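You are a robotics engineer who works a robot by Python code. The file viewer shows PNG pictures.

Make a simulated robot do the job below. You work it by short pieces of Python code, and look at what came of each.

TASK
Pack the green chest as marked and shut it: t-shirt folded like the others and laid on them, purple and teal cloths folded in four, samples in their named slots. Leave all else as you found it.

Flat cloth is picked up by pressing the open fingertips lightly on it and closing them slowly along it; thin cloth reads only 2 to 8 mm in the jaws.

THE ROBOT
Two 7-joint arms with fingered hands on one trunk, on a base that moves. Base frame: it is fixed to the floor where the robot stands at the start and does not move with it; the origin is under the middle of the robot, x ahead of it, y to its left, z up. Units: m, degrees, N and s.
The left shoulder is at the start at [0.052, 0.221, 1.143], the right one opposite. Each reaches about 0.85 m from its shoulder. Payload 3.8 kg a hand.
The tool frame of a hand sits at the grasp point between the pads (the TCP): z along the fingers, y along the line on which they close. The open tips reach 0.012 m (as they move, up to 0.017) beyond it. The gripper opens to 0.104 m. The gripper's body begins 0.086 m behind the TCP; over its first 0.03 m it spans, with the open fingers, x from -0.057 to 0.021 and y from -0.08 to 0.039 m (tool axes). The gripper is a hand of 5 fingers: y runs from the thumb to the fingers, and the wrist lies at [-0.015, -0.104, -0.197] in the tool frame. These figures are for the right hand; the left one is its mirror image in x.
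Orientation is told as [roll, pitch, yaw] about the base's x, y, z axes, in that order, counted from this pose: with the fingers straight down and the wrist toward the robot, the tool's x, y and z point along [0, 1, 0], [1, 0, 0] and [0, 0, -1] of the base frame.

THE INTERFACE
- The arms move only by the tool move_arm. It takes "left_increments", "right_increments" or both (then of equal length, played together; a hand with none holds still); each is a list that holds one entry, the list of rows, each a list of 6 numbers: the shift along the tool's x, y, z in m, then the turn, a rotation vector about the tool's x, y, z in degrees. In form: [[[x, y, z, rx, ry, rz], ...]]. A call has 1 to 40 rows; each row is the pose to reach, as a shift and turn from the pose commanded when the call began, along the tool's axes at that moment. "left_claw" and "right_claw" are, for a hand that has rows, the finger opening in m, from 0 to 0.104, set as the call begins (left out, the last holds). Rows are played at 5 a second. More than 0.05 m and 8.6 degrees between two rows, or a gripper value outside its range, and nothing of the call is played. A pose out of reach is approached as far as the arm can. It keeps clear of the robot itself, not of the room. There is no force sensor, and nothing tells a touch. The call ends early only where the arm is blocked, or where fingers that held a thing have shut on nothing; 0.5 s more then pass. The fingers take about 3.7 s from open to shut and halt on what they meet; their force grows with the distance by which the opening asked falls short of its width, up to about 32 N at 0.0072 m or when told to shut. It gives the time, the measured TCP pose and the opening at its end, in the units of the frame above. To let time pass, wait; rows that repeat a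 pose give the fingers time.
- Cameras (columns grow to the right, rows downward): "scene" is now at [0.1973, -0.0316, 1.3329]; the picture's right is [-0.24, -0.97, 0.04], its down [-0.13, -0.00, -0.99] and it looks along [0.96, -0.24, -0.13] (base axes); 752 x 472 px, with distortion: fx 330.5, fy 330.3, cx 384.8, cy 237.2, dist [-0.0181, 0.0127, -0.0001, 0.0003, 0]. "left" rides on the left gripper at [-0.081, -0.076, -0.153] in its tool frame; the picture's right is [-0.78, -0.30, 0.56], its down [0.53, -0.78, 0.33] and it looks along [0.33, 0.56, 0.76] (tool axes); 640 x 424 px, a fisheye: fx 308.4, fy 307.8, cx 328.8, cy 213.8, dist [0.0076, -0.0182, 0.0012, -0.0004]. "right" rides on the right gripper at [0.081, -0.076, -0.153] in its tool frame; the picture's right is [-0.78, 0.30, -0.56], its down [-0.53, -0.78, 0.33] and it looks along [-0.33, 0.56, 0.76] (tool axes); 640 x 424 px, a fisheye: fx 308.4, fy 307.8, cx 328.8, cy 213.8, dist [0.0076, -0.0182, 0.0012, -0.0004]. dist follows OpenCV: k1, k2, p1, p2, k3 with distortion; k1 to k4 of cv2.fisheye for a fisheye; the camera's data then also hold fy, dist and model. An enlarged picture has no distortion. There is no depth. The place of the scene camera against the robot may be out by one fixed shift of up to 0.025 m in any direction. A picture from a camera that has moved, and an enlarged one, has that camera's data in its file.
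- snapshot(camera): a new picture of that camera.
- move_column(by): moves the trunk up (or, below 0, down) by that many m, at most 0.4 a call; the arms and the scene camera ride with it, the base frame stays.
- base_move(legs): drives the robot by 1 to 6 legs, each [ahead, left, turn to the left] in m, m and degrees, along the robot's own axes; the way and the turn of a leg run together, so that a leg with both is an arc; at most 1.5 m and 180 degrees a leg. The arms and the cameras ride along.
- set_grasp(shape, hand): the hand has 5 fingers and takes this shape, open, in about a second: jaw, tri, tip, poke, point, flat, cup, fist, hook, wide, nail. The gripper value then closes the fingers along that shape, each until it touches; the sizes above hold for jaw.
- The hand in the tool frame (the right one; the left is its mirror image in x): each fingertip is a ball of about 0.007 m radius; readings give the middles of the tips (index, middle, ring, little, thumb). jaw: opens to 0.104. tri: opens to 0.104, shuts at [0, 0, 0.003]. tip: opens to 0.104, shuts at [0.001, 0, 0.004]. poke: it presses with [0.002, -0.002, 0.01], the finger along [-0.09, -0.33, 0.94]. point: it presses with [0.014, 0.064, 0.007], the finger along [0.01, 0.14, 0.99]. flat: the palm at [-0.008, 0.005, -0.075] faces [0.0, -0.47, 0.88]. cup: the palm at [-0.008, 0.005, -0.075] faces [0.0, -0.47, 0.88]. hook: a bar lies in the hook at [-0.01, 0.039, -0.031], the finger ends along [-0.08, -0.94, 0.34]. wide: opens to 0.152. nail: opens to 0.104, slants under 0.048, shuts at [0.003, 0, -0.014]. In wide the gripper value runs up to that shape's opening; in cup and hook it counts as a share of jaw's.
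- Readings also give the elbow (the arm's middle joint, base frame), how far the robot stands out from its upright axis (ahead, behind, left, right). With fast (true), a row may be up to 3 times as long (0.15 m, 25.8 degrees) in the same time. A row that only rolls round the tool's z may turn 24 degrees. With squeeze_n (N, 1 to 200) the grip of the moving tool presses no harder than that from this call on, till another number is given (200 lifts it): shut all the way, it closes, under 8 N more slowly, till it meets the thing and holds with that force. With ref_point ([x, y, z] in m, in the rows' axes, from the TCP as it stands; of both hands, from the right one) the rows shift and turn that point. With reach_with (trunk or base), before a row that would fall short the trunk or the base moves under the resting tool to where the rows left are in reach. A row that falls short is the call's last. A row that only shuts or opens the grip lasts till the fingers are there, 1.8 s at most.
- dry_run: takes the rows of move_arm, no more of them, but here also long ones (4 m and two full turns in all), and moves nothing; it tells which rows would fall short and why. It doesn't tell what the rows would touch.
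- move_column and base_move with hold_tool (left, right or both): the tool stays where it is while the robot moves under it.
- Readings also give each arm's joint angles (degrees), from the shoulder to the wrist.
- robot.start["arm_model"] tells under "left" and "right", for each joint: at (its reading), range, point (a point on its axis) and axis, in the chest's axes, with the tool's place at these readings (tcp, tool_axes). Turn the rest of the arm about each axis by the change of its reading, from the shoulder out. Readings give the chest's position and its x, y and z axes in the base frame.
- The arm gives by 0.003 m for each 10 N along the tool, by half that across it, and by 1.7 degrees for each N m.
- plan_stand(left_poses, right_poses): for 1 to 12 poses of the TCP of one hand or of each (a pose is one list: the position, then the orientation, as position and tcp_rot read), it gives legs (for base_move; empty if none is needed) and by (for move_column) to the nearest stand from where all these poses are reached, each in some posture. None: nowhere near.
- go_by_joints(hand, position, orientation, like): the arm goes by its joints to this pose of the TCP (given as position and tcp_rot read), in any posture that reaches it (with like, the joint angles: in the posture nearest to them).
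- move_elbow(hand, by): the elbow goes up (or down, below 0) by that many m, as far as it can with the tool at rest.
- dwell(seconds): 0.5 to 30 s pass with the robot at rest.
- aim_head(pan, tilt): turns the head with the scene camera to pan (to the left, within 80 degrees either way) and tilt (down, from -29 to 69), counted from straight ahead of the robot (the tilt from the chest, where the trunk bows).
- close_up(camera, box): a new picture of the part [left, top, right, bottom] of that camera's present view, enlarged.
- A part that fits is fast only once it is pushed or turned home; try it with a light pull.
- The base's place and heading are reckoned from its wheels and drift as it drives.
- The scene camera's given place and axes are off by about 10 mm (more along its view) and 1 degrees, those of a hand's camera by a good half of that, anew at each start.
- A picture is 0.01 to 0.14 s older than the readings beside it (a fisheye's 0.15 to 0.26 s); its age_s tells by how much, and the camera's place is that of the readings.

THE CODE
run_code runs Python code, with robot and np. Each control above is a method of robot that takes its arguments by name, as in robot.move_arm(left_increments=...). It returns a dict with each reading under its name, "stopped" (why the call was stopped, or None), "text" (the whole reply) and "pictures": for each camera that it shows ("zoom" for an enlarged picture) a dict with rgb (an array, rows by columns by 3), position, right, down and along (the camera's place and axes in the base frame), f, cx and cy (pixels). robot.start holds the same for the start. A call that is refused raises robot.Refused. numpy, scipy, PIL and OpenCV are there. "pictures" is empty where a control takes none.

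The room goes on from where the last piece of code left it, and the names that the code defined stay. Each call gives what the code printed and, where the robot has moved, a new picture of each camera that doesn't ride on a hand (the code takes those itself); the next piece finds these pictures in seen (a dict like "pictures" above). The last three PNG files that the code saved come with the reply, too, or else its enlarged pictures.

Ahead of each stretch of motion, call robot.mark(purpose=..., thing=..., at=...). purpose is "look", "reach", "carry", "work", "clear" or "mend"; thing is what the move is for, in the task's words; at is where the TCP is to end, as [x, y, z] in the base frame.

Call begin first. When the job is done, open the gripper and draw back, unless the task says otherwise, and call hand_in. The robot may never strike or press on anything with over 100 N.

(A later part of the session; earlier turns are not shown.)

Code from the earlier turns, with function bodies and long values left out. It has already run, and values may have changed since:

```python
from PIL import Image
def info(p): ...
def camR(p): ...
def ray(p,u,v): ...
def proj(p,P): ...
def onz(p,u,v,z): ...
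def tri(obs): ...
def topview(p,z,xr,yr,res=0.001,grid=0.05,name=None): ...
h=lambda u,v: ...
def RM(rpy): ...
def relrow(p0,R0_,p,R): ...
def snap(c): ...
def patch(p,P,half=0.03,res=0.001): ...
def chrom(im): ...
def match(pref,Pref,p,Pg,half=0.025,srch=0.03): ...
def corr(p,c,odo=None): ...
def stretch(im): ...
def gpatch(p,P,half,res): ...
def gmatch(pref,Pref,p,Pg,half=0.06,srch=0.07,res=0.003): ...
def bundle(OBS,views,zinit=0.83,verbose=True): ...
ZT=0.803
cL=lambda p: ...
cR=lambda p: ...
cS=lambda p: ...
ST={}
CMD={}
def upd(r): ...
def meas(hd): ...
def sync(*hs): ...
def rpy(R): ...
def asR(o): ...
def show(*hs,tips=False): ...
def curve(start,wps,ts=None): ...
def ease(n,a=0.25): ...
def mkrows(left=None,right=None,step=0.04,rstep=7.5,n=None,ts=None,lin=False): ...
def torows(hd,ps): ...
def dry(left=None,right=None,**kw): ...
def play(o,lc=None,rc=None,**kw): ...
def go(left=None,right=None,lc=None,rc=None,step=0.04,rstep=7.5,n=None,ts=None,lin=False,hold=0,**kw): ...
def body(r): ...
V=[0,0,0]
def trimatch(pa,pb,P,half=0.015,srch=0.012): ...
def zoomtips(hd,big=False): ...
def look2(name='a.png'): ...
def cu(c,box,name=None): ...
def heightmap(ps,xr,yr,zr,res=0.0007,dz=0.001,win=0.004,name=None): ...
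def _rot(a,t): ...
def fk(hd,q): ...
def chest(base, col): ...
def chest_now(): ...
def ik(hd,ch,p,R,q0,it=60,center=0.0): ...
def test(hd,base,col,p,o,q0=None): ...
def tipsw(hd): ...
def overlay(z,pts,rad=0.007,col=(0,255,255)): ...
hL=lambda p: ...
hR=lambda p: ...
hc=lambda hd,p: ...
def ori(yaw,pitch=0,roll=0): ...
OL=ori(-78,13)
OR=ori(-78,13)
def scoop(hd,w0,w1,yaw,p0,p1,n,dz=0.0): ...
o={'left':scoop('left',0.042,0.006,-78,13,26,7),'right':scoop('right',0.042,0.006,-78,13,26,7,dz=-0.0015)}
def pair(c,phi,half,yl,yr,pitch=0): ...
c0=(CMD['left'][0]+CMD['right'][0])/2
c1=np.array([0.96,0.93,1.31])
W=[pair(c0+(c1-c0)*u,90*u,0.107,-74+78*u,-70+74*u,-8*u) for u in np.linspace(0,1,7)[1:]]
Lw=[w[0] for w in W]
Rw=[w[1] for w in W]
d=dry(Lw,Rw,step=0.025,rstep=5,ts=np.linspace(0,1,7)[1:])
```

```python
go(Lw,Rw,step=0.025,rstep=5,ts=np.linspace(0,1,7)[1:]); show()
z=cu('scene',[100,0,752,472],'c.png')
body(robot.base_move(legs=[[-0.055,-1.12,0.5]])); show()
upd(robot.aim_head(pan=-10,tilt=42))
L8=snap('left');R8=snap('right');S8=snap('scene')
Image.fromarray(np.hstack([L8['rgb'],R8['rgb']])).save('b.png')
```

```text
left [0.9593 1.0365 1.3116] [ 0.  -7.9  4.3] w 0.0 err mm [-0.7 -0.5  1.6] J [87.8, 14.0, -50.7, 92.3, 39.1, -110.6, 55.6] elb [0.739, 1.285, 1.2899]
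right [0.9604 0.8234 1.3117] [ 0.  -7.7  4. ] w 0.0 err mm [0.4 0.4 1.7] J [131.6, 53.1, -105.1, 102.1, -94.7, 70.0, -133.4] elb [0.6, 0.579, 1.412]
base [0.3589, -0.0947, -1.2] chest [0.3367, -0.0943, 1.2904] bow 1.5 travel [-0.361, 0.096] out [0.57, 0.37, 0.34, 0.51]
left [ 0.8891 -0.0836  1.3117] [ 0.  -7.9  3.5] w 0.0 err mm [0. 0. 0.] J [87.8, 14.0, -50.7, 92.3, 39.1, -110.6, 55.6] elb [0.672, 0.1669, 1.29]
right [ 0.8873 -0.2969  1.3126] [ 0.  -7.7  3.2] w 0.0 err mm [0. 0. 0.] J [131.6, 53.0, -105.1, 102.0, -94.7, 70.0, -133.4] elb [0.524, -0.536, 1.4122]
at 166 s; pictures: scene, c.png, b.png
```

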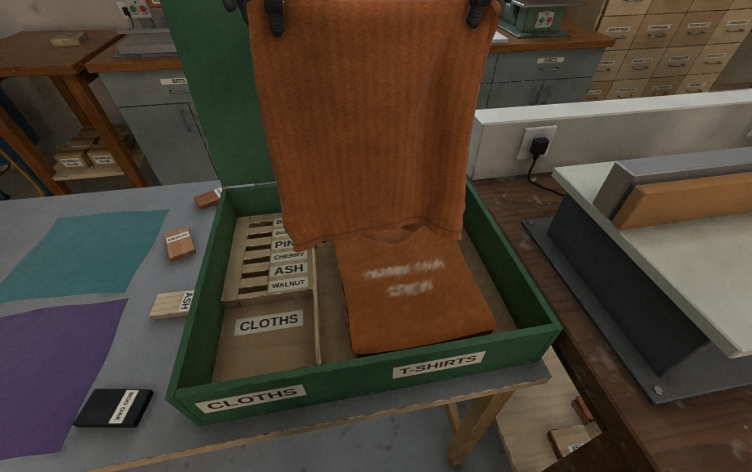

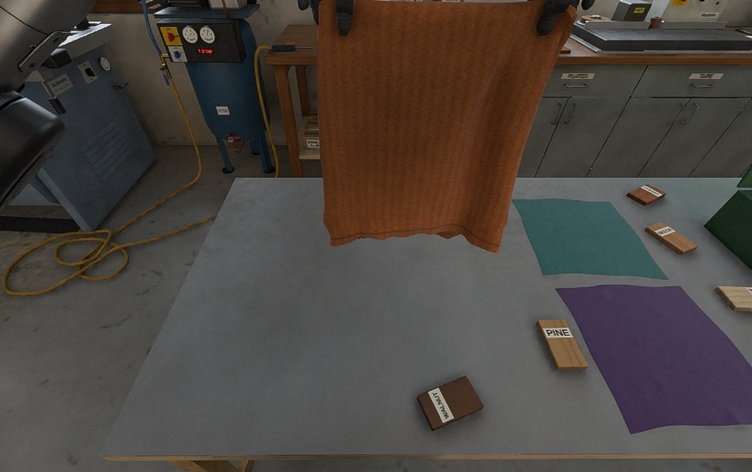

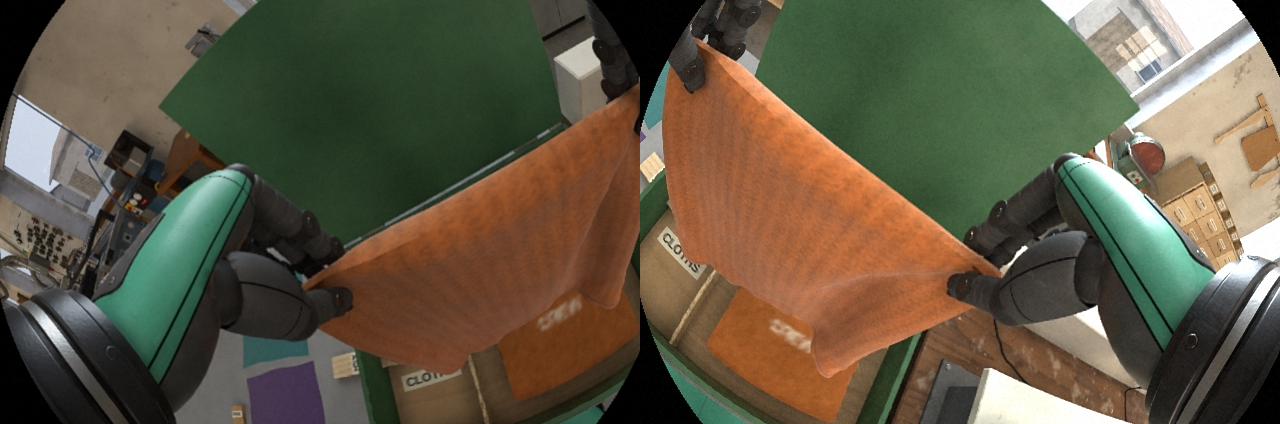

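```python
s8,l8,r8=cS(S8),cL(L8),cR(R8)
print('stack NL',tri([(s8,353,352),(l8,517,399),(r8,68,349)]),'NR',tri([(s8,494,331),(r8,199,422)]))
print('packet bottom L',tri([(s8,296,250),(l8,455,372)]),'R',tri([(s8,461,238),(l8,615,308),(r8,188,376)]))
print('lid TL',onz(l8,160,105,1.401),'TR',onz(r8,499,111,1.401))
print('rim NL',onz(s8,166,397,0.92),'NR',onz(s8,563,329,0.92),'FL',onz(s8,222,187,0.92))
a=topview(s8,0.839,(0.65,1.25),(-0.55,0.2),res=0.0008,name='a.png')
z1=cu('scene',[300,200,560,380]);z2=cu('right',[40,260,260,424])
H,C=heightmap([cS(z1),cR(z2)],(0.72,1.0),(-0.48,-0.08),(0.80,0.87),res=0.0007,name='b.png')
```

```text
stack NL (array([ 0.7453, -0.1251,  0.8434]), [0.004, 0.0008, 0.0048]) NR (array([ 0.7537, -0.4079,  0.8039]), [0.0082, 0.0082])
packet bottom L (array([ 0.8332, -0.0639,  1.0235]), [0.0067, 0.0067]) R (array([ 0.8131, -0.3112,  1.0216]), [0.0024, 0.0057, 0.0043])
lid TL [1.2552 0.1188 1.401 ] TR [ 1.2683 -0.4703  1.401 ]
rim NL [0.6934 0.1368 0.92  ] NR [ 0.6803 -0.4532  0.92  ] FL [1.184  0.1318 0.92  ]
at 166 s; pictures: a.png, b.png
```

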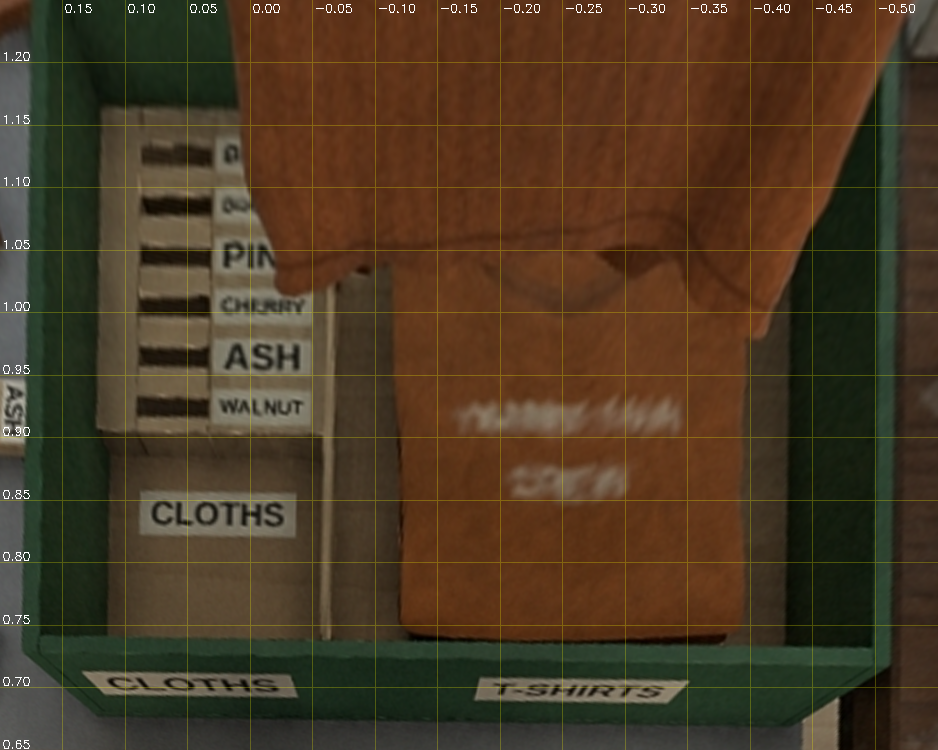

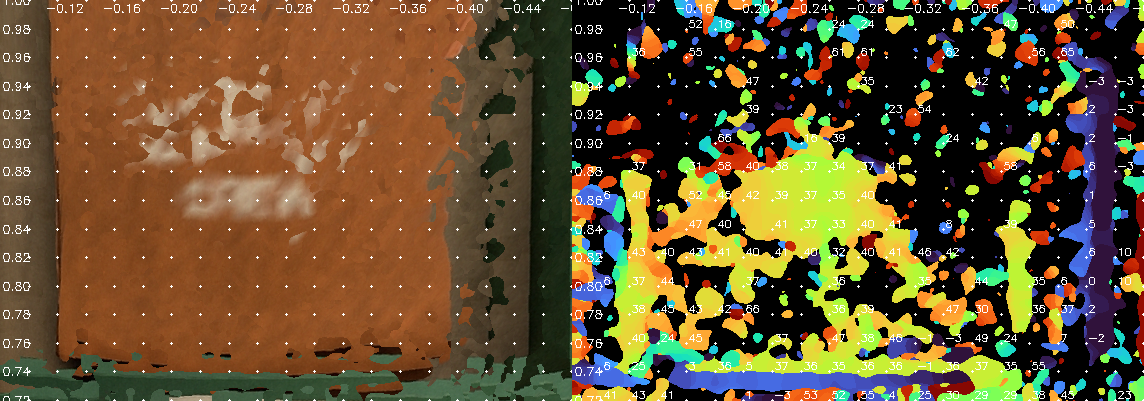

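```python
print('router far-left',tri([(s8,552,175),(r8,347,369)]))
body(robot.base_move(legs=[[0.035,-0.022,-7]])); show()
S8=snap('scene'); topview(cS(S8),0.839,(0.65,1.25),(-0.55,0.2),res=0.0008,name='a.png')
```

```text
router far-left (array([ 0.9361, -0.5497,  1.0307]), [0.0028, 0.0028])
base [0.3958, -0.1228, -8.0] chest [0.3725, -0.1181, 1.2902] bow 1.5 travel [-0.361, 0.096] out [0.58, 0.37, 0.34, 0.51]
left [ 0.9221 -0.1733  1.3108] [ 0.1 -7.8 -3.3] w 0.0 err mm [0. 0. 0.] J [87.8, 14.0, -50.7, 92.2, 39.1, -110.6, 55.6] elb [0.735, 0.1041, 1.29]
right [ 0.8953 -0.3847  1.3111] [ 0.1 -7.6 -3.6] w 0.0 err mm [0. 0. 0.] J [131.6, 53.0, -105.1, 102.0, -94.6, 70.0, -133.5] elb [0.505, -0.5771, 1.412]
at 168 s; pictures: scene, a.png
```

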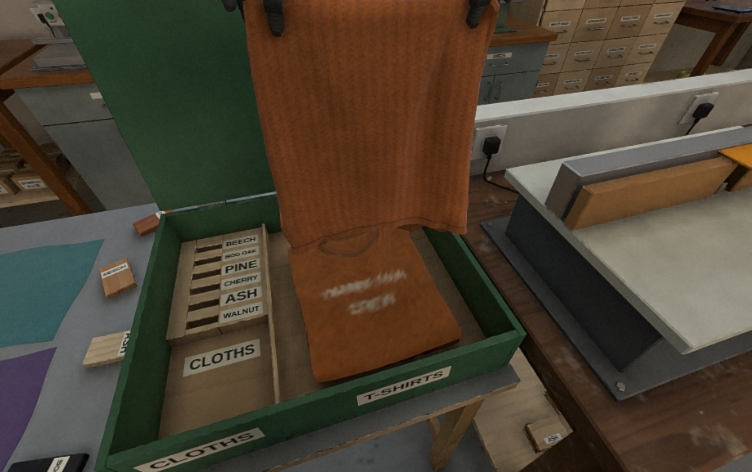

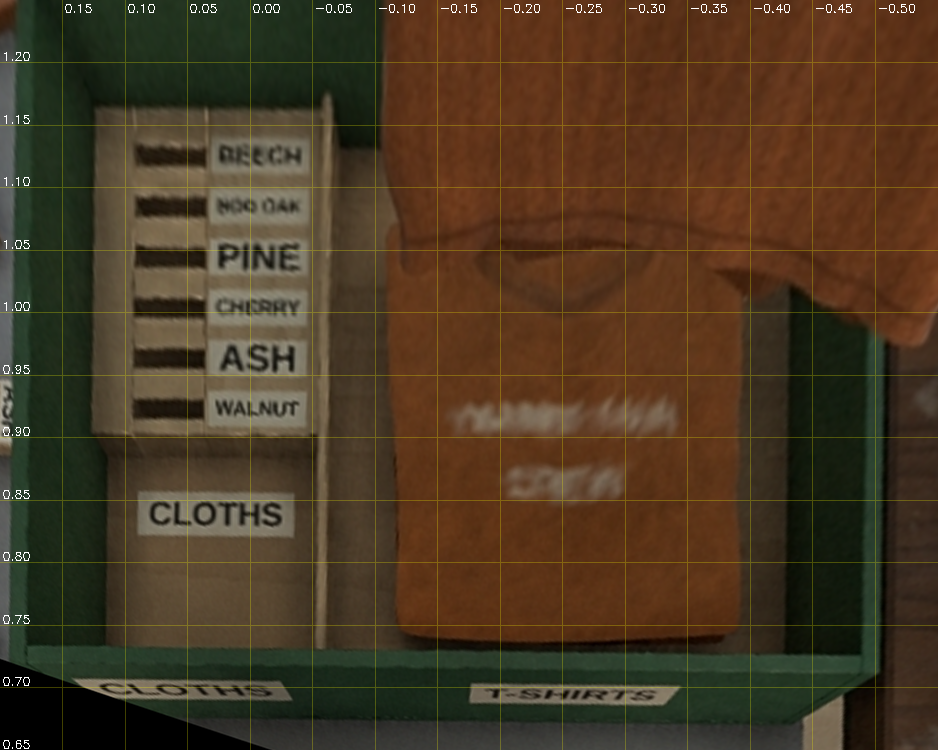

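```python
def pr(x,z,pitch,yc=None):
    yc=-0.252+(x-0.9)*0.012 if yc is None else yc
    return pair([x,yc,z],89.3,0.107,0,3,pitch)
W=[pr(1.06,1.28,-18),pr(1.135,1.18,-24)]
Lw=[w[0] for w in W];Rw=[w[1] for w in W]
W2=[pr(1.125,1.145,-24),pr(1.06,1.112,-26),pr(1.015,1.085,-28),pr(0.925,1.01,-28),pr(0.84,0.925,-20),pr(0.777,0.882,-8)]
print(dry(Lw+[w[0] for w in W2],Rw+[w[1] for w in W2],step=0.025))
q={hd:ST[hd+'_joint angles'] for hd in('left','right')}
for w in W+W2:
    s_=''
    for hd,pp in zip(('left','right'),w):
        q[hd],e,pt=ik(hd,chest_now(),*pp,q[hd]); s_+=f'{hd} e{e*1000:.0f} elb {np.round(pt[3],2)} '
    print(s_)
d=dry(Lw,Rw,step=0.02); assert d[1]==['every row is in reach']
go(Lw,Rw,step=0.02,hold=2); show()
L8=snap('left');R8=snap('right');S8=snap('scene')
Image.fromarray(np.hstack([L8['rgb'],R8['rgb']])).save('b.png'); z=cu('scene',[200,60,520,330],'a.png')
```

```text
(44, ['right hand would fall short: row 15, 16, 17, 18, 19, 20, 21, 22 (row 15: joint 5 at its end (1 is at the shoulder); short by 0.039 m and 0.0 degrees; another posture of the arm reaches the last pose; with reach_with the robot looks for a place from which the rows are in reach)'])
left e0 elb [0.74 0.11 1.28] right e0 elb [ 0.6  -0.51  1.39] 
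left e0 elb [0.73 0.1  1.24] right e0 elb [ 0.64 -0.47  1.34] 
left e0 elb [0.73 0.11 1.22] right e0 elb [ 0.64 -0.48  1.33] 
left e0 elb [0.71 0.15 1.18] right e0 elb [ 0.6  -0.54  1.32] 
left e0 elb [0.7  0.17 1.16] right e0 elb [ 0.57 -0.57  1.3 ] 
left e0 elb [0.66 0.19 1.12] right e11 elb [ 0.44 -0.46  1.03] 
left e0 elb [0.63 0.2  1.09] right e58 elb [ 0.35 -0.39  1.  ] 
left e0 elb [0.62 0.2  1.08] right e10 elb [ 0.35 -0.52  1.06] 
left [ 1.1351 -0.1403  1.181 ] [ -0.1 -23.9   0. ] w 0.0 err mm [-1.2  1.9  1. ] J [78.6, 13.1, -60.2, 61.1, 18.8, -65.6, 52.7] elb [0.7301, 0.098, 1.239]
right [ 1.1323 -0.3542  1.1809] [ -0.1 -23.8   3.1] w 0.0 err mm [-1.4  2.   0.9] J [102.3, 23.0, -106.5, 53.6, -106.2, 30.4, -143.5] elb [0.641, -0.4671, 1.3331]
at 175 s; pictures: scene, b.png, a.png
```

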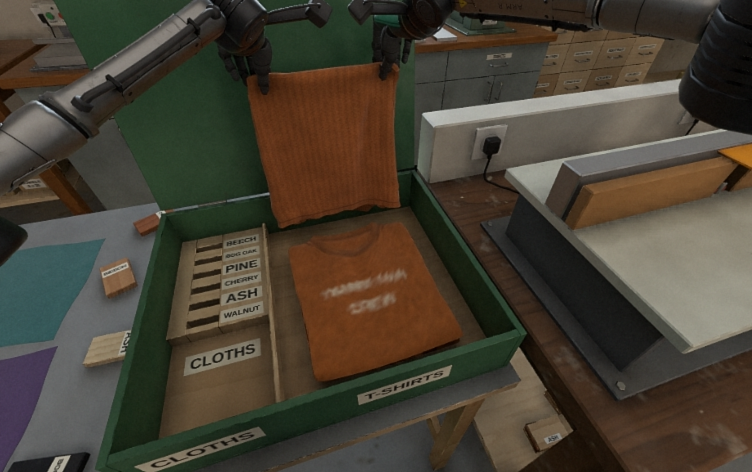

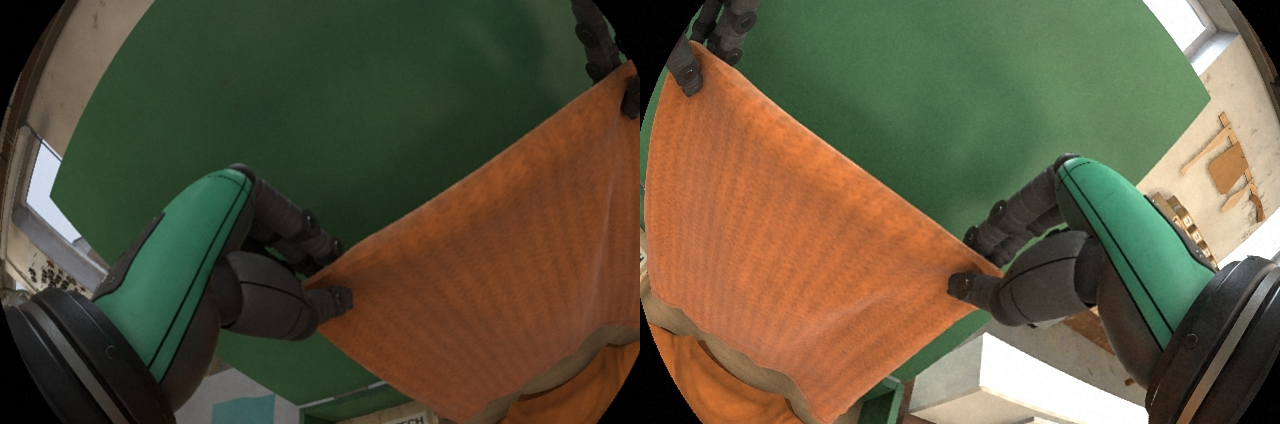

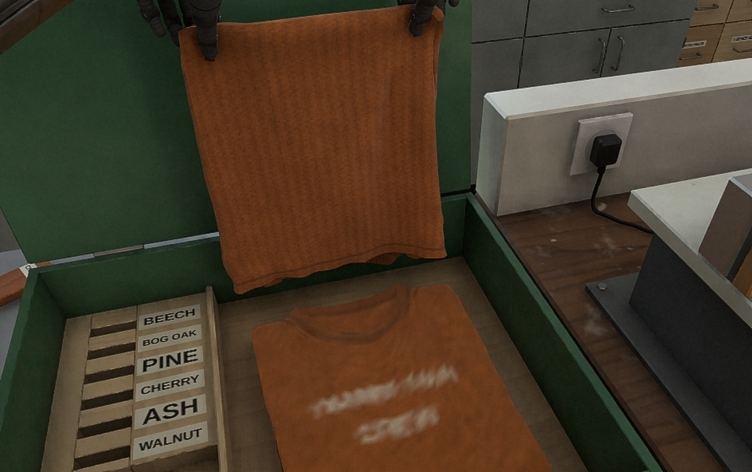

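```python
print('bottom L',tri([(cS(S8),281,228),(cL(L8),468,422)]),'R',tri([(cS(S8),399,206),(cR(R8),183,422)]))
base=ST['robot x, y, heading']
def sim(W,col,base=None,verbose=True):
    base=base or ST['robot x, y, heading']; q={hd:ST[hd+'_joint angles'] for hd in('left','right')}
    for w in W:
        s_=''
        for hd,pp in zip(('left','right'),w):
            if pp is None: continue
            q[hd],e,pt=ik(hd,chest(base,col),*pp,q[hd]); s_+=f'{hd[0]} e{e*1000:.0f} {np.round(q[hd]).astype(int).tolist()} elb {np.round(pt[3],2)} '
        print(s_)
W2=[pr(1.135,1.18,-24),pr(1.125,1.145,-22),pr(1.06,1.112,-18),pr(1.015,1.085,-15),pr(0.925,1.01,-12),pr(0.84,0.925,-8),pr(0.777,0.882,-3)]
for col in (1.29,1.2,1.14): print(col); sim(W2,col)
```

```text
bottom L (array([ 1.0877, -0.1146,  0.8824]), [0.007, 0.007]) R (array([ 1.0784, -0.3827,  0.8865]), [0.0025, 0.0025])
1.29
l e0 [79, 14, -60, 63, 18, -67, 53] elb [0.74 0.1  1.24] r e0 [104, 24, -107, 56, -109, 31, -140] elb [ 0.64 -0.48  1.33] 
l e0 [75, 15, -61, 66, 18, -67, 55] elb [0.73 0.11 1.22] r e0 [102, 26, -109, 59, -111, 30, -137] elb [ 0.64 -0.48  1.33] 
l e0 [69, 21, -61, 83, 18, -77, 60] elb [0.72 0.14 1.19] r e0 [104, 36, -112, 80, -122, 35, -123] elb [ 0.61 -0.53  1.33] 
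l e0 [65, 24, -62, 92, 18, -82, 63] elb [0.71 0.15 1.17] r e0 [105, 42, -113, 90, -127, 38, -118] elb [ 0.59 -0.55  1.33] 
l e0 [54, 29, -67, 107, 12, -87, 73] elb [0.68 0.18 1.13] r e0 [99, 53, -117, 109, -144, 42, -104] elb [ 0.55 -0.59  1.3 ] 
l e0 [44, 31, -74, 113, 4, -88, 81] elb [0.65 0.19 1.1 ] r e0 [90, 59, -120, 118, -161, 45, -94] elb [ 0.52 -0.6   1.27] 
l e0 [38, 31, -78, 116, 2, -90, 86] elb [0.63 0.2  1.08] r e1 [33, 64, -66, 122, -162, 53, -118] elb [ 0.44 -0.61  1.16] 
1.2
l e0 [89, 13, -56, 63, 23, -74, 47] elb [0.75 0.09 1.18] r e0 [113, 25, -103, 57, -101, 39, -148] elb [ 0.65 -0.48  1.28] 
l e0 [85, 15, -57, 67, 23, -75, 49] elb [0.75 0.1  1.17] r e0 [112, 27, -105, 62, -104, 39, -144] elb [ 0.64 -0.49  1.27] 
l e0 [79, 20, -57, 85, 24, -86, 55] elb [0.75 0.13 1.14] r e0 [115, 38, -108, 82, -111, 43, -132] elb [ 0.61 -0.54  1.28] 
l e0 [75, 23, -57, 95, 24, -91, 59] elb [0.74 0.15 1.12] r e0 [116, 44, -110, 94, -114, 45, -127] elb [ 0.59 -0.56  1.27] 
l e0 [64, 28, -61, 113, 20, -98, 69] elb [0.71 0.17 1.07] r e0 [114, 57, -115, 115, -129, 48, -114] elb [ 0.54 -0.6   1.25] 
l e0 [54, 31, -69, 124, 13, -101, 79] elb [0.68 0.19 1.03] r e0 [108, 65, -121, 128, -145, 50, -104] elb [ 0.51 -0.62  1.21] 
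l e0 [48, 31, -74, 128, 10, -104, 84] elb [0.66 0.19 1.01] r e0 [104, 70, -126, 135, -150, 53, -102] elb [ 0.48 -0.63  1.2 ] 
1.14
l e0 [98, 12, -53, 64, 25, -80, 44] elb [0.77 0.09 1.15] r e0 [123, 26, -100, 58, -98, 46, -151] elb [ 0.66 -0.48  1.24] 
l e0 [94, 14, -53, 69, 25, -82, 46] elb [0.77 0.1  1.13] r e0 [122, 29, -102, 64, -100, 45, -146] elb [ 0.65 -0.5   1.23] 
l e0 [88, 19, -53, 87, 26, -93, 52] elb [0.77 0.12 1.1 ] r e0 [125, 40, -105, 84, -105, 49, -136] elb [ 0.61 -0.54  1.23] 
l e0 [84, 22, -53, 97, 28, -99, 56] elb [0.77 0.14 1.08] r e0 [126, 46, -107, 96, -107, 52, -131] elb [ 0.59 -0.57  1.23] 
l e0 [73, 26, -57, 117, 25, -107, 67] elb [0.75 0.16 1.03] r e0 [126, 60, -112, 119, -119, 54, -119] elb [ 0.54 -0.61  1.2 ] 
l e0 [62, 29, -64, 130, 19, -111, 77] elb [0.72 0.18 0.98] r e0 [121, 70, -119, 135, -133, 56, -111] elb [ 0.5  -0.63  1.17] 
l e0 [62, 30, -74, 135, 22, -113, 88] elb [0.71 0.18 0.98] r e6 [120, 76, -125, 142, -136, 58, -111] elb [ 0.47 -0.64  1.15]
at 175 s; pictures: none, as the robot has not moved
```

```python
body(robot.move_column(by=-0.085,hold_tool='both')); show()
W2=[pr(1.125,1.14,-22),pr(1.06,1.107,-18),pr(1.015,1.083,-15),pr(0.925,1.01,-12),pr(0.845,0.93,-8),pr(0.80,0.895,-5)]
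Lw=[w[0] for w in W2];Rw=[w[1] for w in W2]
d=dry(Lw,Rw,step=0.02); print(d); assert d[1]==['every row is in reach']
go(Lw,Rw,step=0.02); show()
L8=snap('left');R8=snap('right');S8=snap('scene')
Image.fromarray(np.hstack([L8['rgb'],R8['rgb']])).save('b.png'); topview(cS(S8),0.855,(0.65,1.25),(-0.55,0.0),res=0.0008,name='a.png')
```

```text
base [0.3955, -0.1224, -8.0] chest [0.3886, -0.1187, 1.2041] bow 5.0 travel [-0.276, 0.181] out [0.8, 0.37, 0.34, 0.39]
left [ 1.1345 -0.1404  1.1822] [ -0.1 -23.9  -0.1] w 0.0 err mm [0. 0. 0.] J [89.3, 12.9, -56.5, 63.4, 23.2, -73.9, 47.7] elb [0.752, 0.095, 1.1879]
right [ 1.1331 -0.3543  1.1827] [ -0.3 -24.3   3.2] w 0.0 err mm [0. 0. 0.] J [113.8, 24.9, -103.5, 56.7, -101.0, 38.5, -148.0] elb [0.6451, -0.4759, 1.283]
(32, ['every row is in reach'])
left [ 0.803  -0.1465  0.8929] [ 0.2 -5.2  0. ] w 0.0 err mm [ 1.7 -0.3 -2.1] J [50.4, 30.8, -73.4, 125.0, 10.6, -101.4, 82.4] elb [0.669, 0.192, 1.0221]
right [ 0.797  -0.3592  0.8942] [ 0.1 -4.8  2.8] w 0.0 err mm [-1.7  1.  -0.8] J [102.9, 68.7, -122.6, 132.2, -149.2, 51.5, -102.7] elb [0.4891, -0.622, 1.2042]
at 185 s; pictures: scene, b.png, a.png
```

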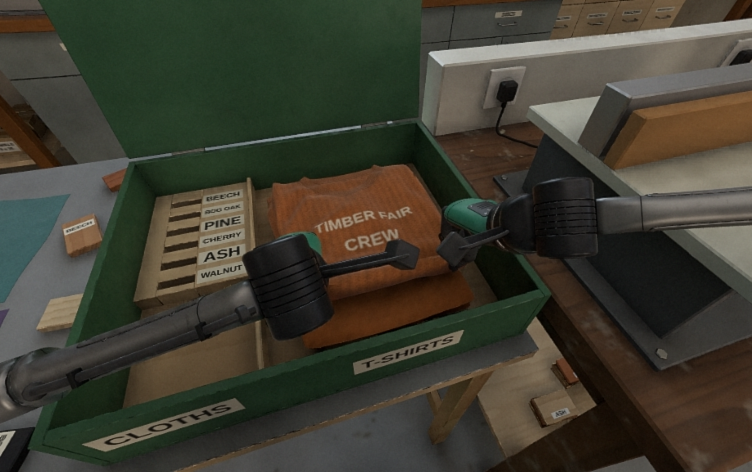

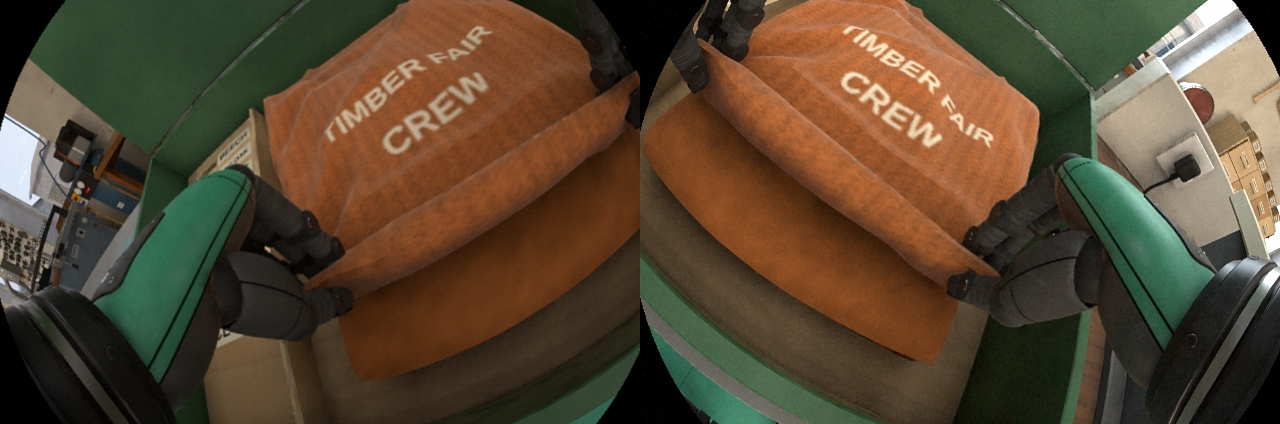

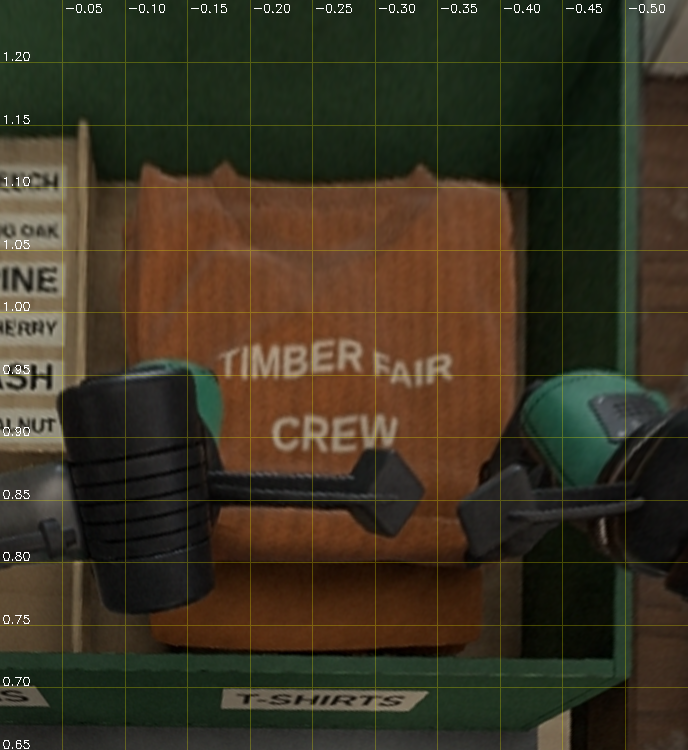

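```python
W2=[pr(0.783,0.88,-2),pr(0.772,0.868,2)]
Lw=[w[0] for w in W2];Rw=[w[1] for w in W2]
W3=[pr(0.757,0.872,8),pr(0.75,0.90,10),pr(0.76,0.96,8)]
d=dry(Lw+[w[0] for w in W3],Rw+[w[1] for w in W3],step=0.012); print(d); assert d[1]==['every row is in reach']
go(Lw,Rw,step=0.012); show()
robot.mark(purpose="clear", thing="folded t-shirt", at=[0.76,-0.146,0.96])
go([W3[0][0]],[W3[0][1]],n=7,lin=True,lc=0.036,rc=0.036); look2('a.png')
go([w[0] for w in W3[1:]],[w[1] for w in W3[1:]],step=0.015); show()
L8=snap('left');R8=snap('right');S8=snap('scene')
Image.fromarray(np.hstack([L8['rgb'],R8['rgb']])).save('b.png')
```

```text
(19, ['every row is in reach'])
left [ 0.7784 -0.1476  0.872 ] [0. 1. 0.] w 0.0 err mm [ 5.1 -1.1  4. ] J [47.5, 30.2, -72.4, 124.7, 14.3, -101.9, 82.7] elb [0.661, 0.19, 1.011]
right [ 0.7726 -0.3592  0.8735] [0.1 1.5 3.2] w 0.0 err mm [1.9 1.3 5.5] J [100.3, 69.0, -121.5, 132.2, -143.5, 52.9, -107.1] elb [0.488, -0.622, 1.1979]
left [ 0.7622 -0.1468  0.9576] [0.2 8.  0.1] w 0.0368 err mm [ 0.9 -0.1 -2.4] J [61.4, 29.0, -67.9, 128.7, 37.7, -112.1, 86.6] elb [0.703, 0.179, 1.0619]
right [ 0.7576 -0.36    0.9598] [-0.1  8.2  2.9] w 0.0366 err mm [-1.1  0.7 -0.2] J [112.0, 72.0, -114.1, 135.8, -116.9, 64.3, -120.5] elb [0.472, -0.6259, 1.224]
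at 191 s; pictures: scene, a.png, b.png
```

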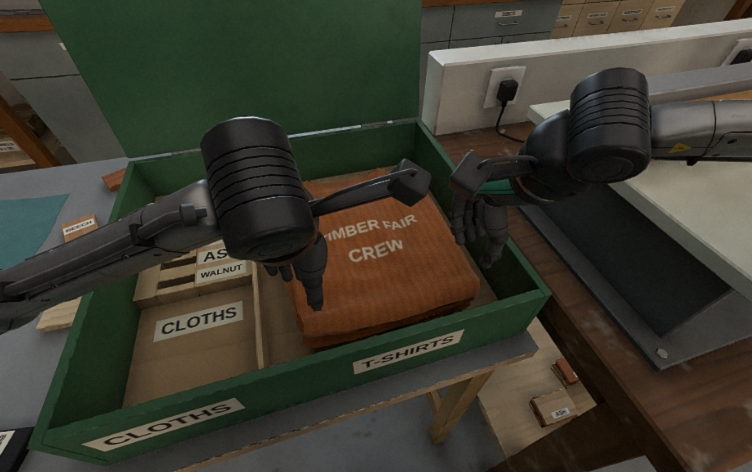

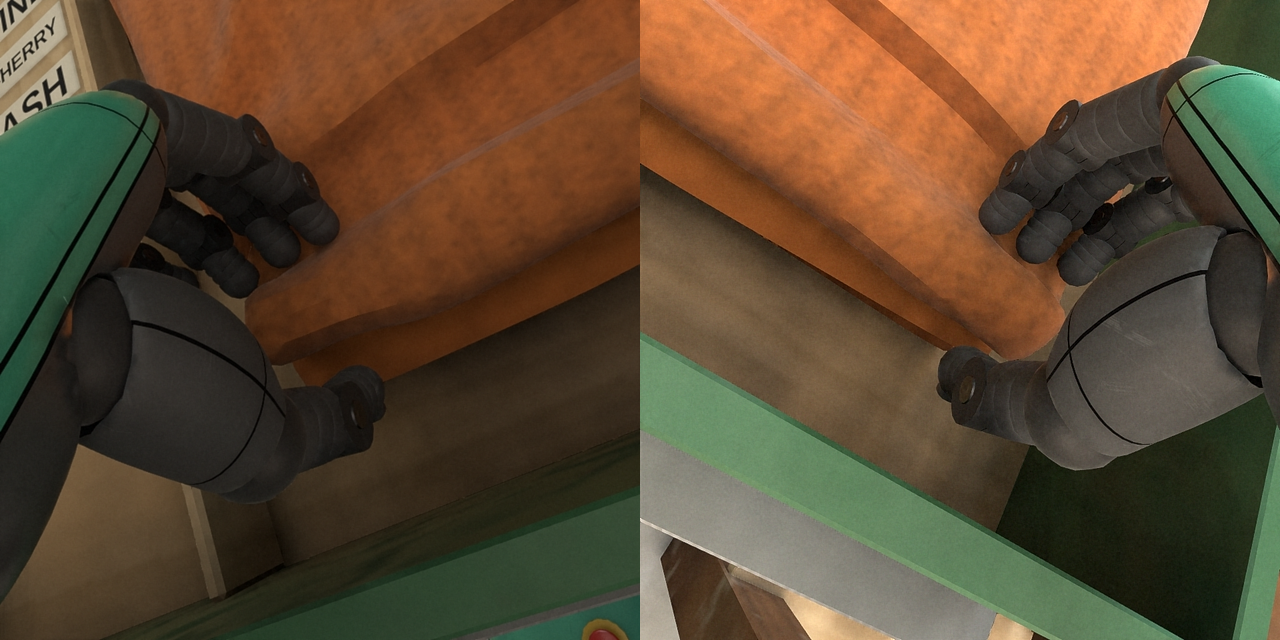

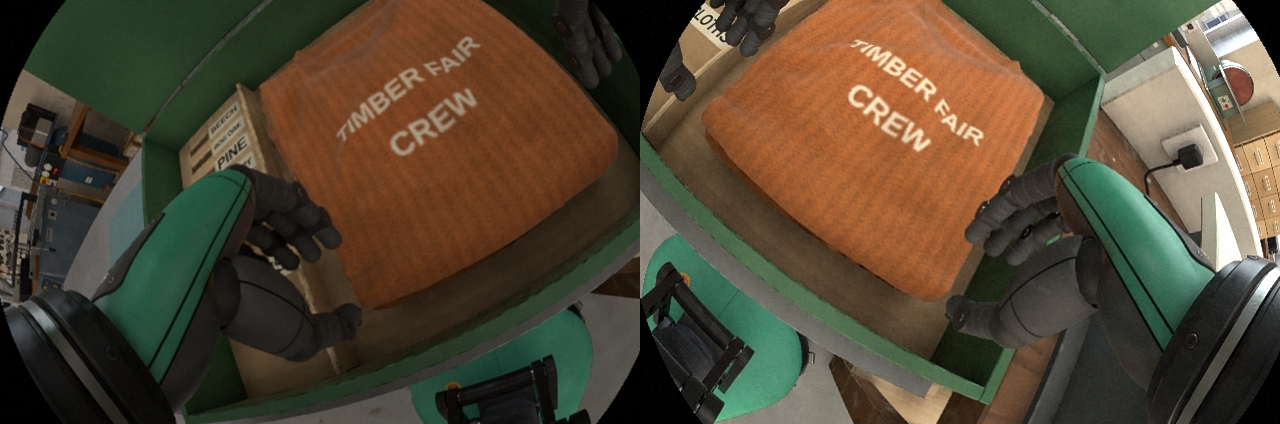

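```python
def inbase(p,yaw=0,pitch=0,roll=0):
    b=ST['robot x, y, heading']; Rz=_rot([0,0,1],np.radians(b[2])); return (Rz@np.array(p,float)+[b[0],b[1],0],ori(yaw+b[2],pitch,roll))
def leg_to(x,y,hdg):
    b=ST['robot x, y, heading']; Rz=_rot([0,0,1],np.radians(b[2])); d=Rz.T@np.array([x-b[0],y-b[1],0]); return [float(d[0]),float(d[1]),float(hdg-b[2])]
robot.mark(purpose="reach", thing="purple cloth", at=[0.84,0.585,0.82])
sync()
go([inbase([0.44,0.12,1.07])],[inbase([0.44,-0.12,1.07])],lc=0.045,rc=0.045); show()
z1=cu('scene',[230,120,540,380]); R9=snap('right'); L9=snap('left')
H,C=heightmap([cR(R9),cL(L9)],(0.70,1.16),(-0.45,-0.06),(0.83,0.92),res=0.0008,name='a.png')
Image.fromarray(z1['rgb']).save('b.png')
```

```text
left [ 0.848  -0.0647  1.0705] [-0.1 -0.1 -7.8] w 0.0439 err mm [0.1 0.1 0.5] J [75.8, 48.5, -57.7, 128.9, 54.4, -99.6, 67.0] elb [0.69, 0.266, 1.1469]
right [ 0.8146 -0.3024  1.0703] [ 0.2  0.4 -7.9] w 0.0442 err mm [0.1 0.1 0.3] J [120.8, 54.4, -103.8, 128.9, -109.4, 76.4, -102.5] elb [0.5409, -0.5859, 1.2799]
at 192 s; pictures: scene, a.png, b.png
```

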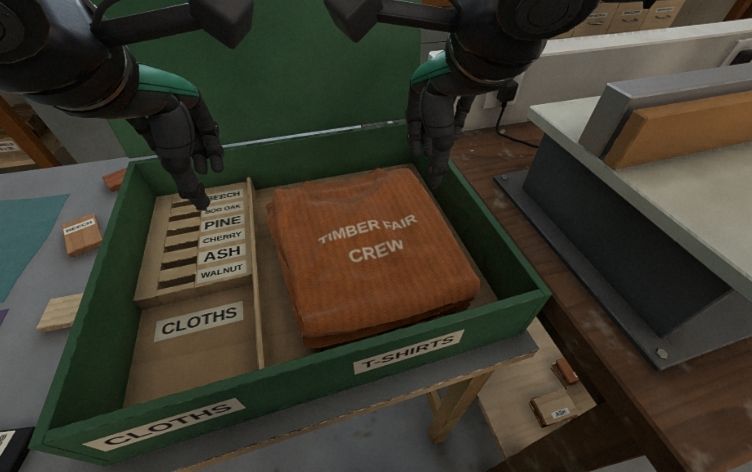

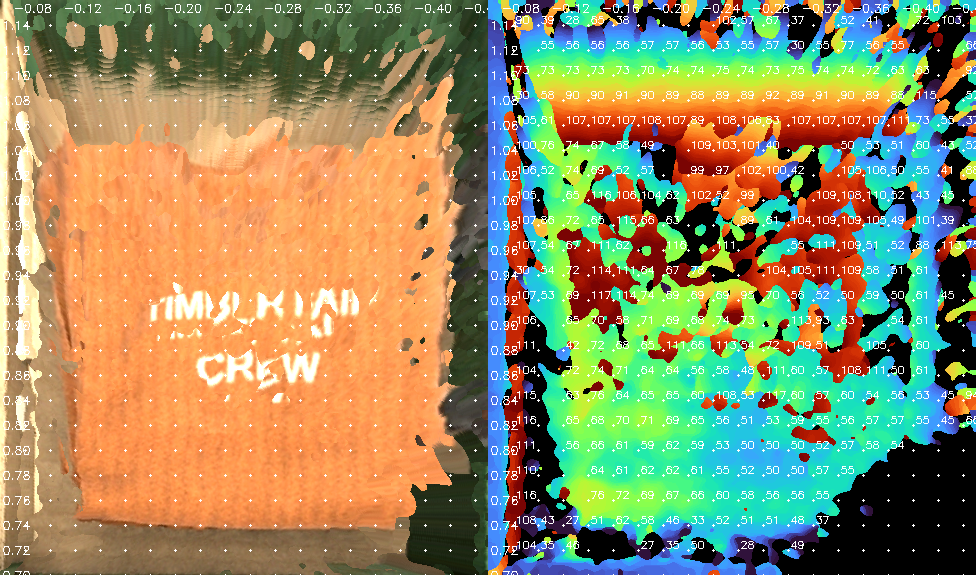

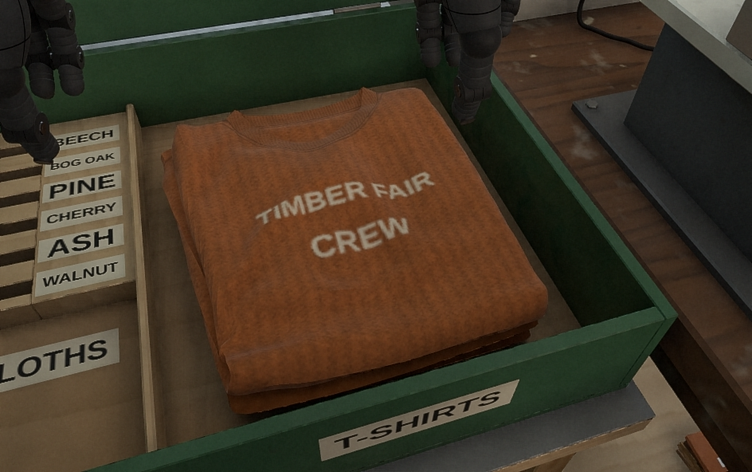

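```python
body(robot.base_move(legs=[leg_to(0.39,0.47,0)]))
body(robot.move_column(by=-0.09)); upd(robot.aim_head(pan=0,tilt=38)); show()
S9=snap('scene');L9=snap('left');R9=snap('right')
topview(cS(S9),ZT+0.001,(0.64,1.44),(0.0,0.95),res=0.0008,name='a.png')
a=topview(hL(L9),ZT+0.001,(0.64,1.34),(0.2,0.75),res=0.0008);b=topview(hR(R9),ZT+0.001,(0.64,1.34),(0.2,0.75),res=0.0008)
Image.fromarray(np.hstack([a,b])).save('b.png')
```

```text
base [0.3537, 0.468, -0.3] chest [0.3461, 0.4686, 1.2047] bow 5.0 travel [-0.276, 0.18] out [0.51, 0.38, 0.49, 0.51]
base [0.3536, 0.4681, -0.3] chest [0.3748, 0.4699, 1.1113] bow 10.9 travel [-0.186, 0.27] out [0.51, 0.38, 0.46, 0.51]
left [0.7934 0.5848 0.98  ] [-0.2 -0.2 -0.1] w 0.0439 err mm [ 0.4 -0.2 -2. ] J [65.0, 38.8, -39.4, 134.6, 45.3, -114.3, 60.7] elb [0.6241, 0.8577, 0.9819]
right [0.7924 0.345  0.9804] [ 0.3  0.2 -0.2] w 0.0444 err mm [ 0.3  0.4 -1.4] J [99.0, 56.2, -72.8, 134.6, -115.8, 92.8, -105.4] elb [0.5989, 0.0199, 1.106]
at 199 s; pictures: scene, a.png, b.png
```

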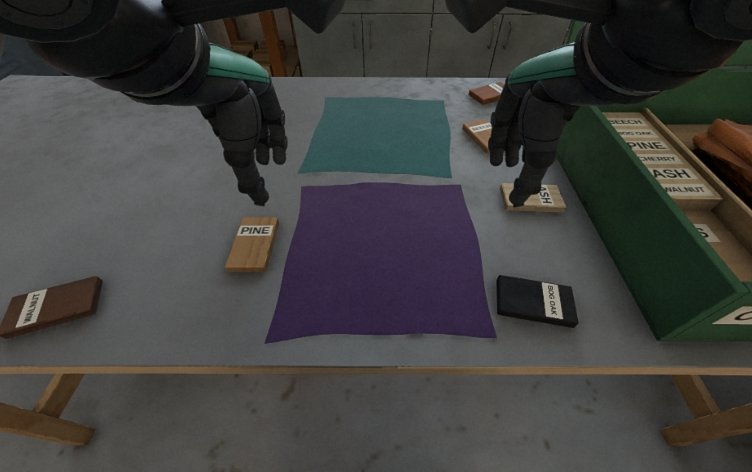

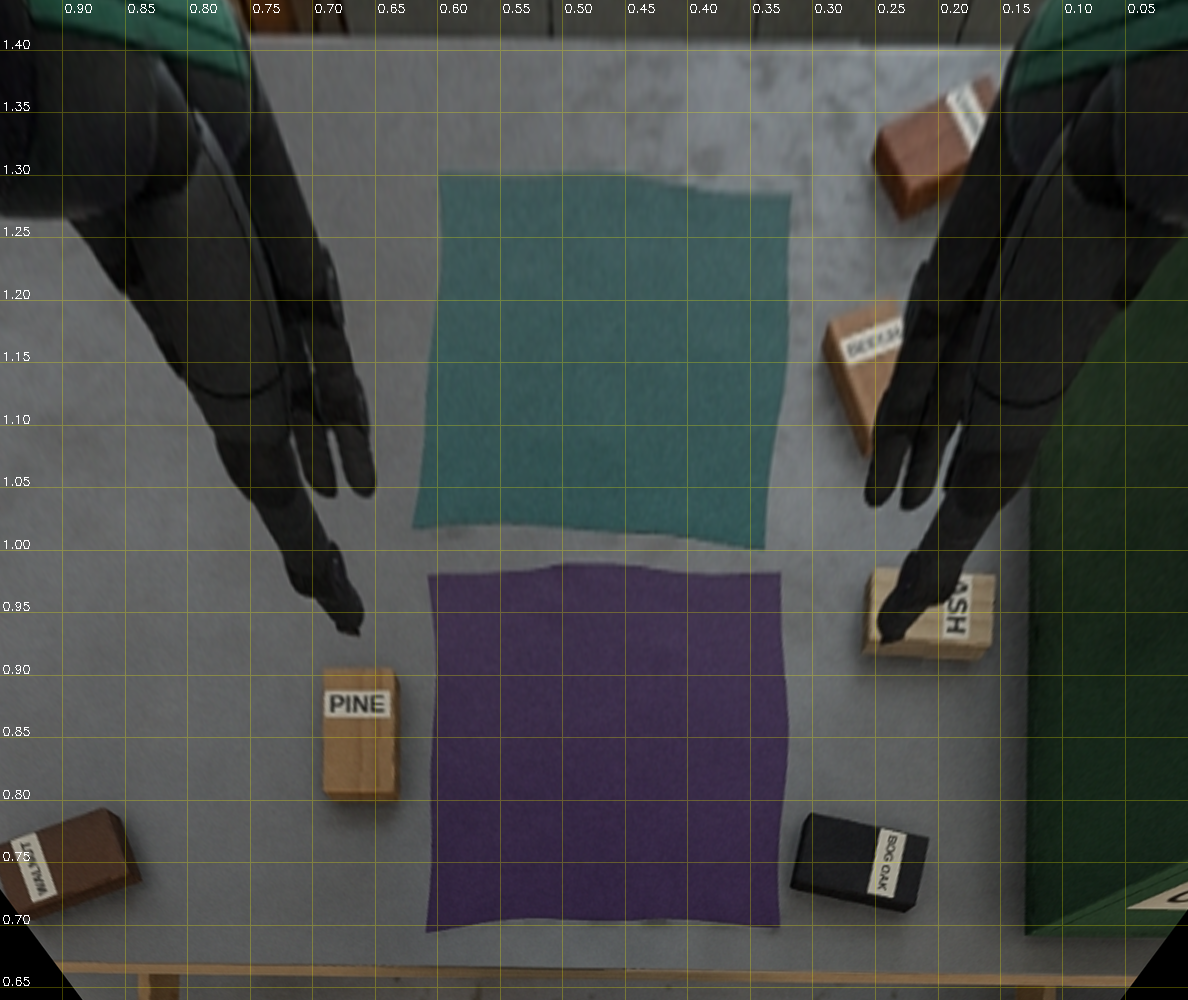

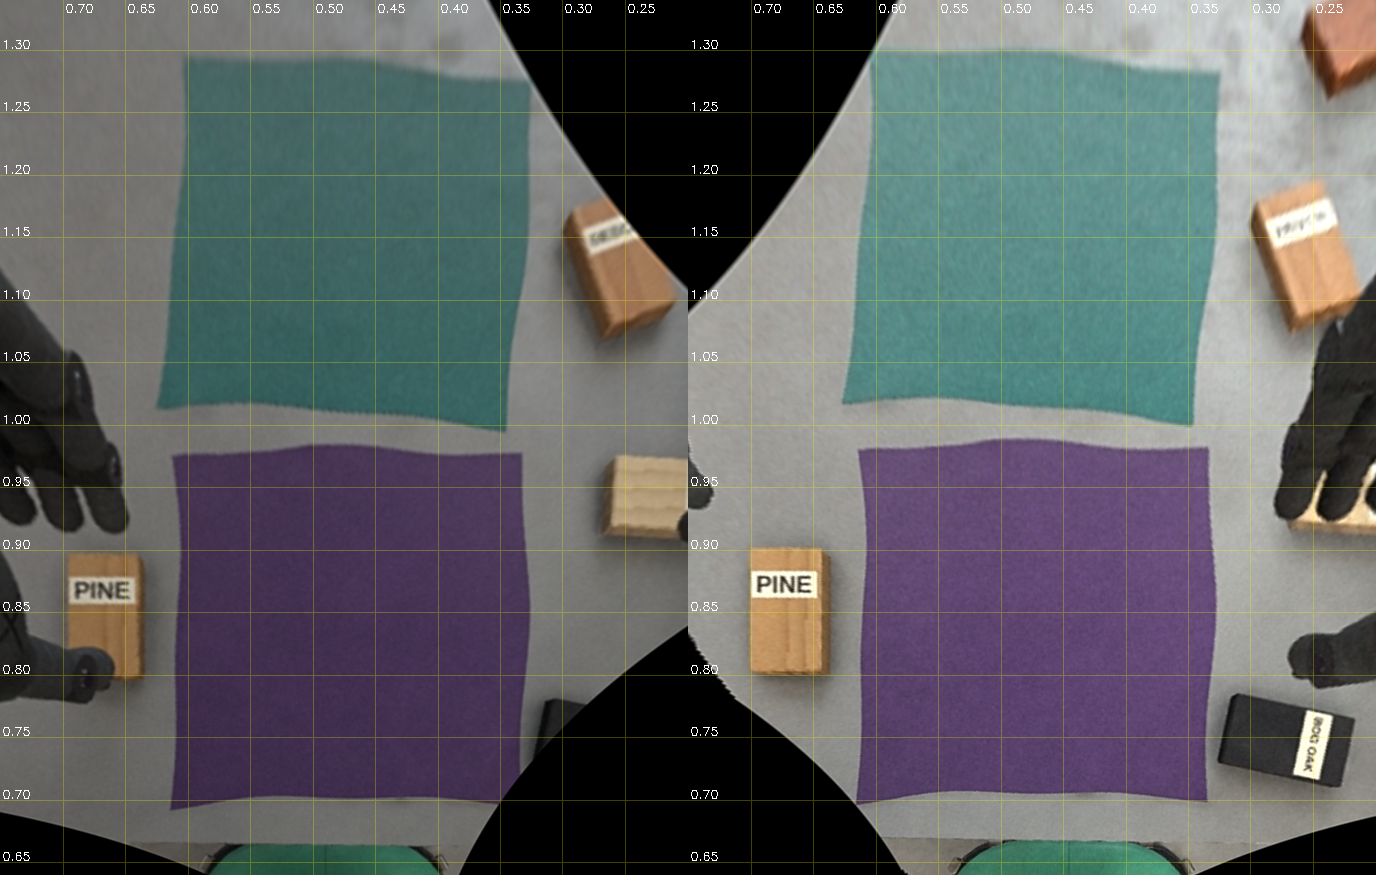

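```python
sync()
go([([0.835,0.579,0.87],V),([0.837,0.578,0.8135],V)],[([0.838,0.357,0.87],V),([0.841,0.358,0.8135],V)],step=0.022,ts=[0.55,1],hold=1); show(tips=True); look2('a.png')
```

```text
left [0.837  0.5785 0.815 ] [-0.1 -0.1 -0. ] w 0.0446 err mm [-0.   0.5  1.5] J [53.9, 45.3, -57.7, 124.2, 27.7, -87.0, 63.6] elb [0.58, 0.8799, 0.951]
   tips [[-0.0059, 0.029, 0.0039], [0.0108, 0.0292, 0.0041], [0.027, 0.03, 0.0005], [0.0425, 0.0328, -0.0121], [0.0006, -0.0306, 0.0037]]
right [0.8409 0.3578 0.8157] [-0.2 -0.1  0.3] w 0.0453 err mm [-0.1 -0.2  2.2] J [82.8, 50.7, -87.5, 123.1, -142.1, 76.7, -102.5] elb [0.6111, 0.0403, 1.041]
   tips [[0.0064, 0.0285, 0.0042], [-0.0115, 0.0287, 0.005], [-0.0268, 0.0303, -0.0001], [-0.0418, 0.0316, -0.0127], [0.0005, -0.0307, 0.0035]]
at 203 s; pictures: scene, a.png
```

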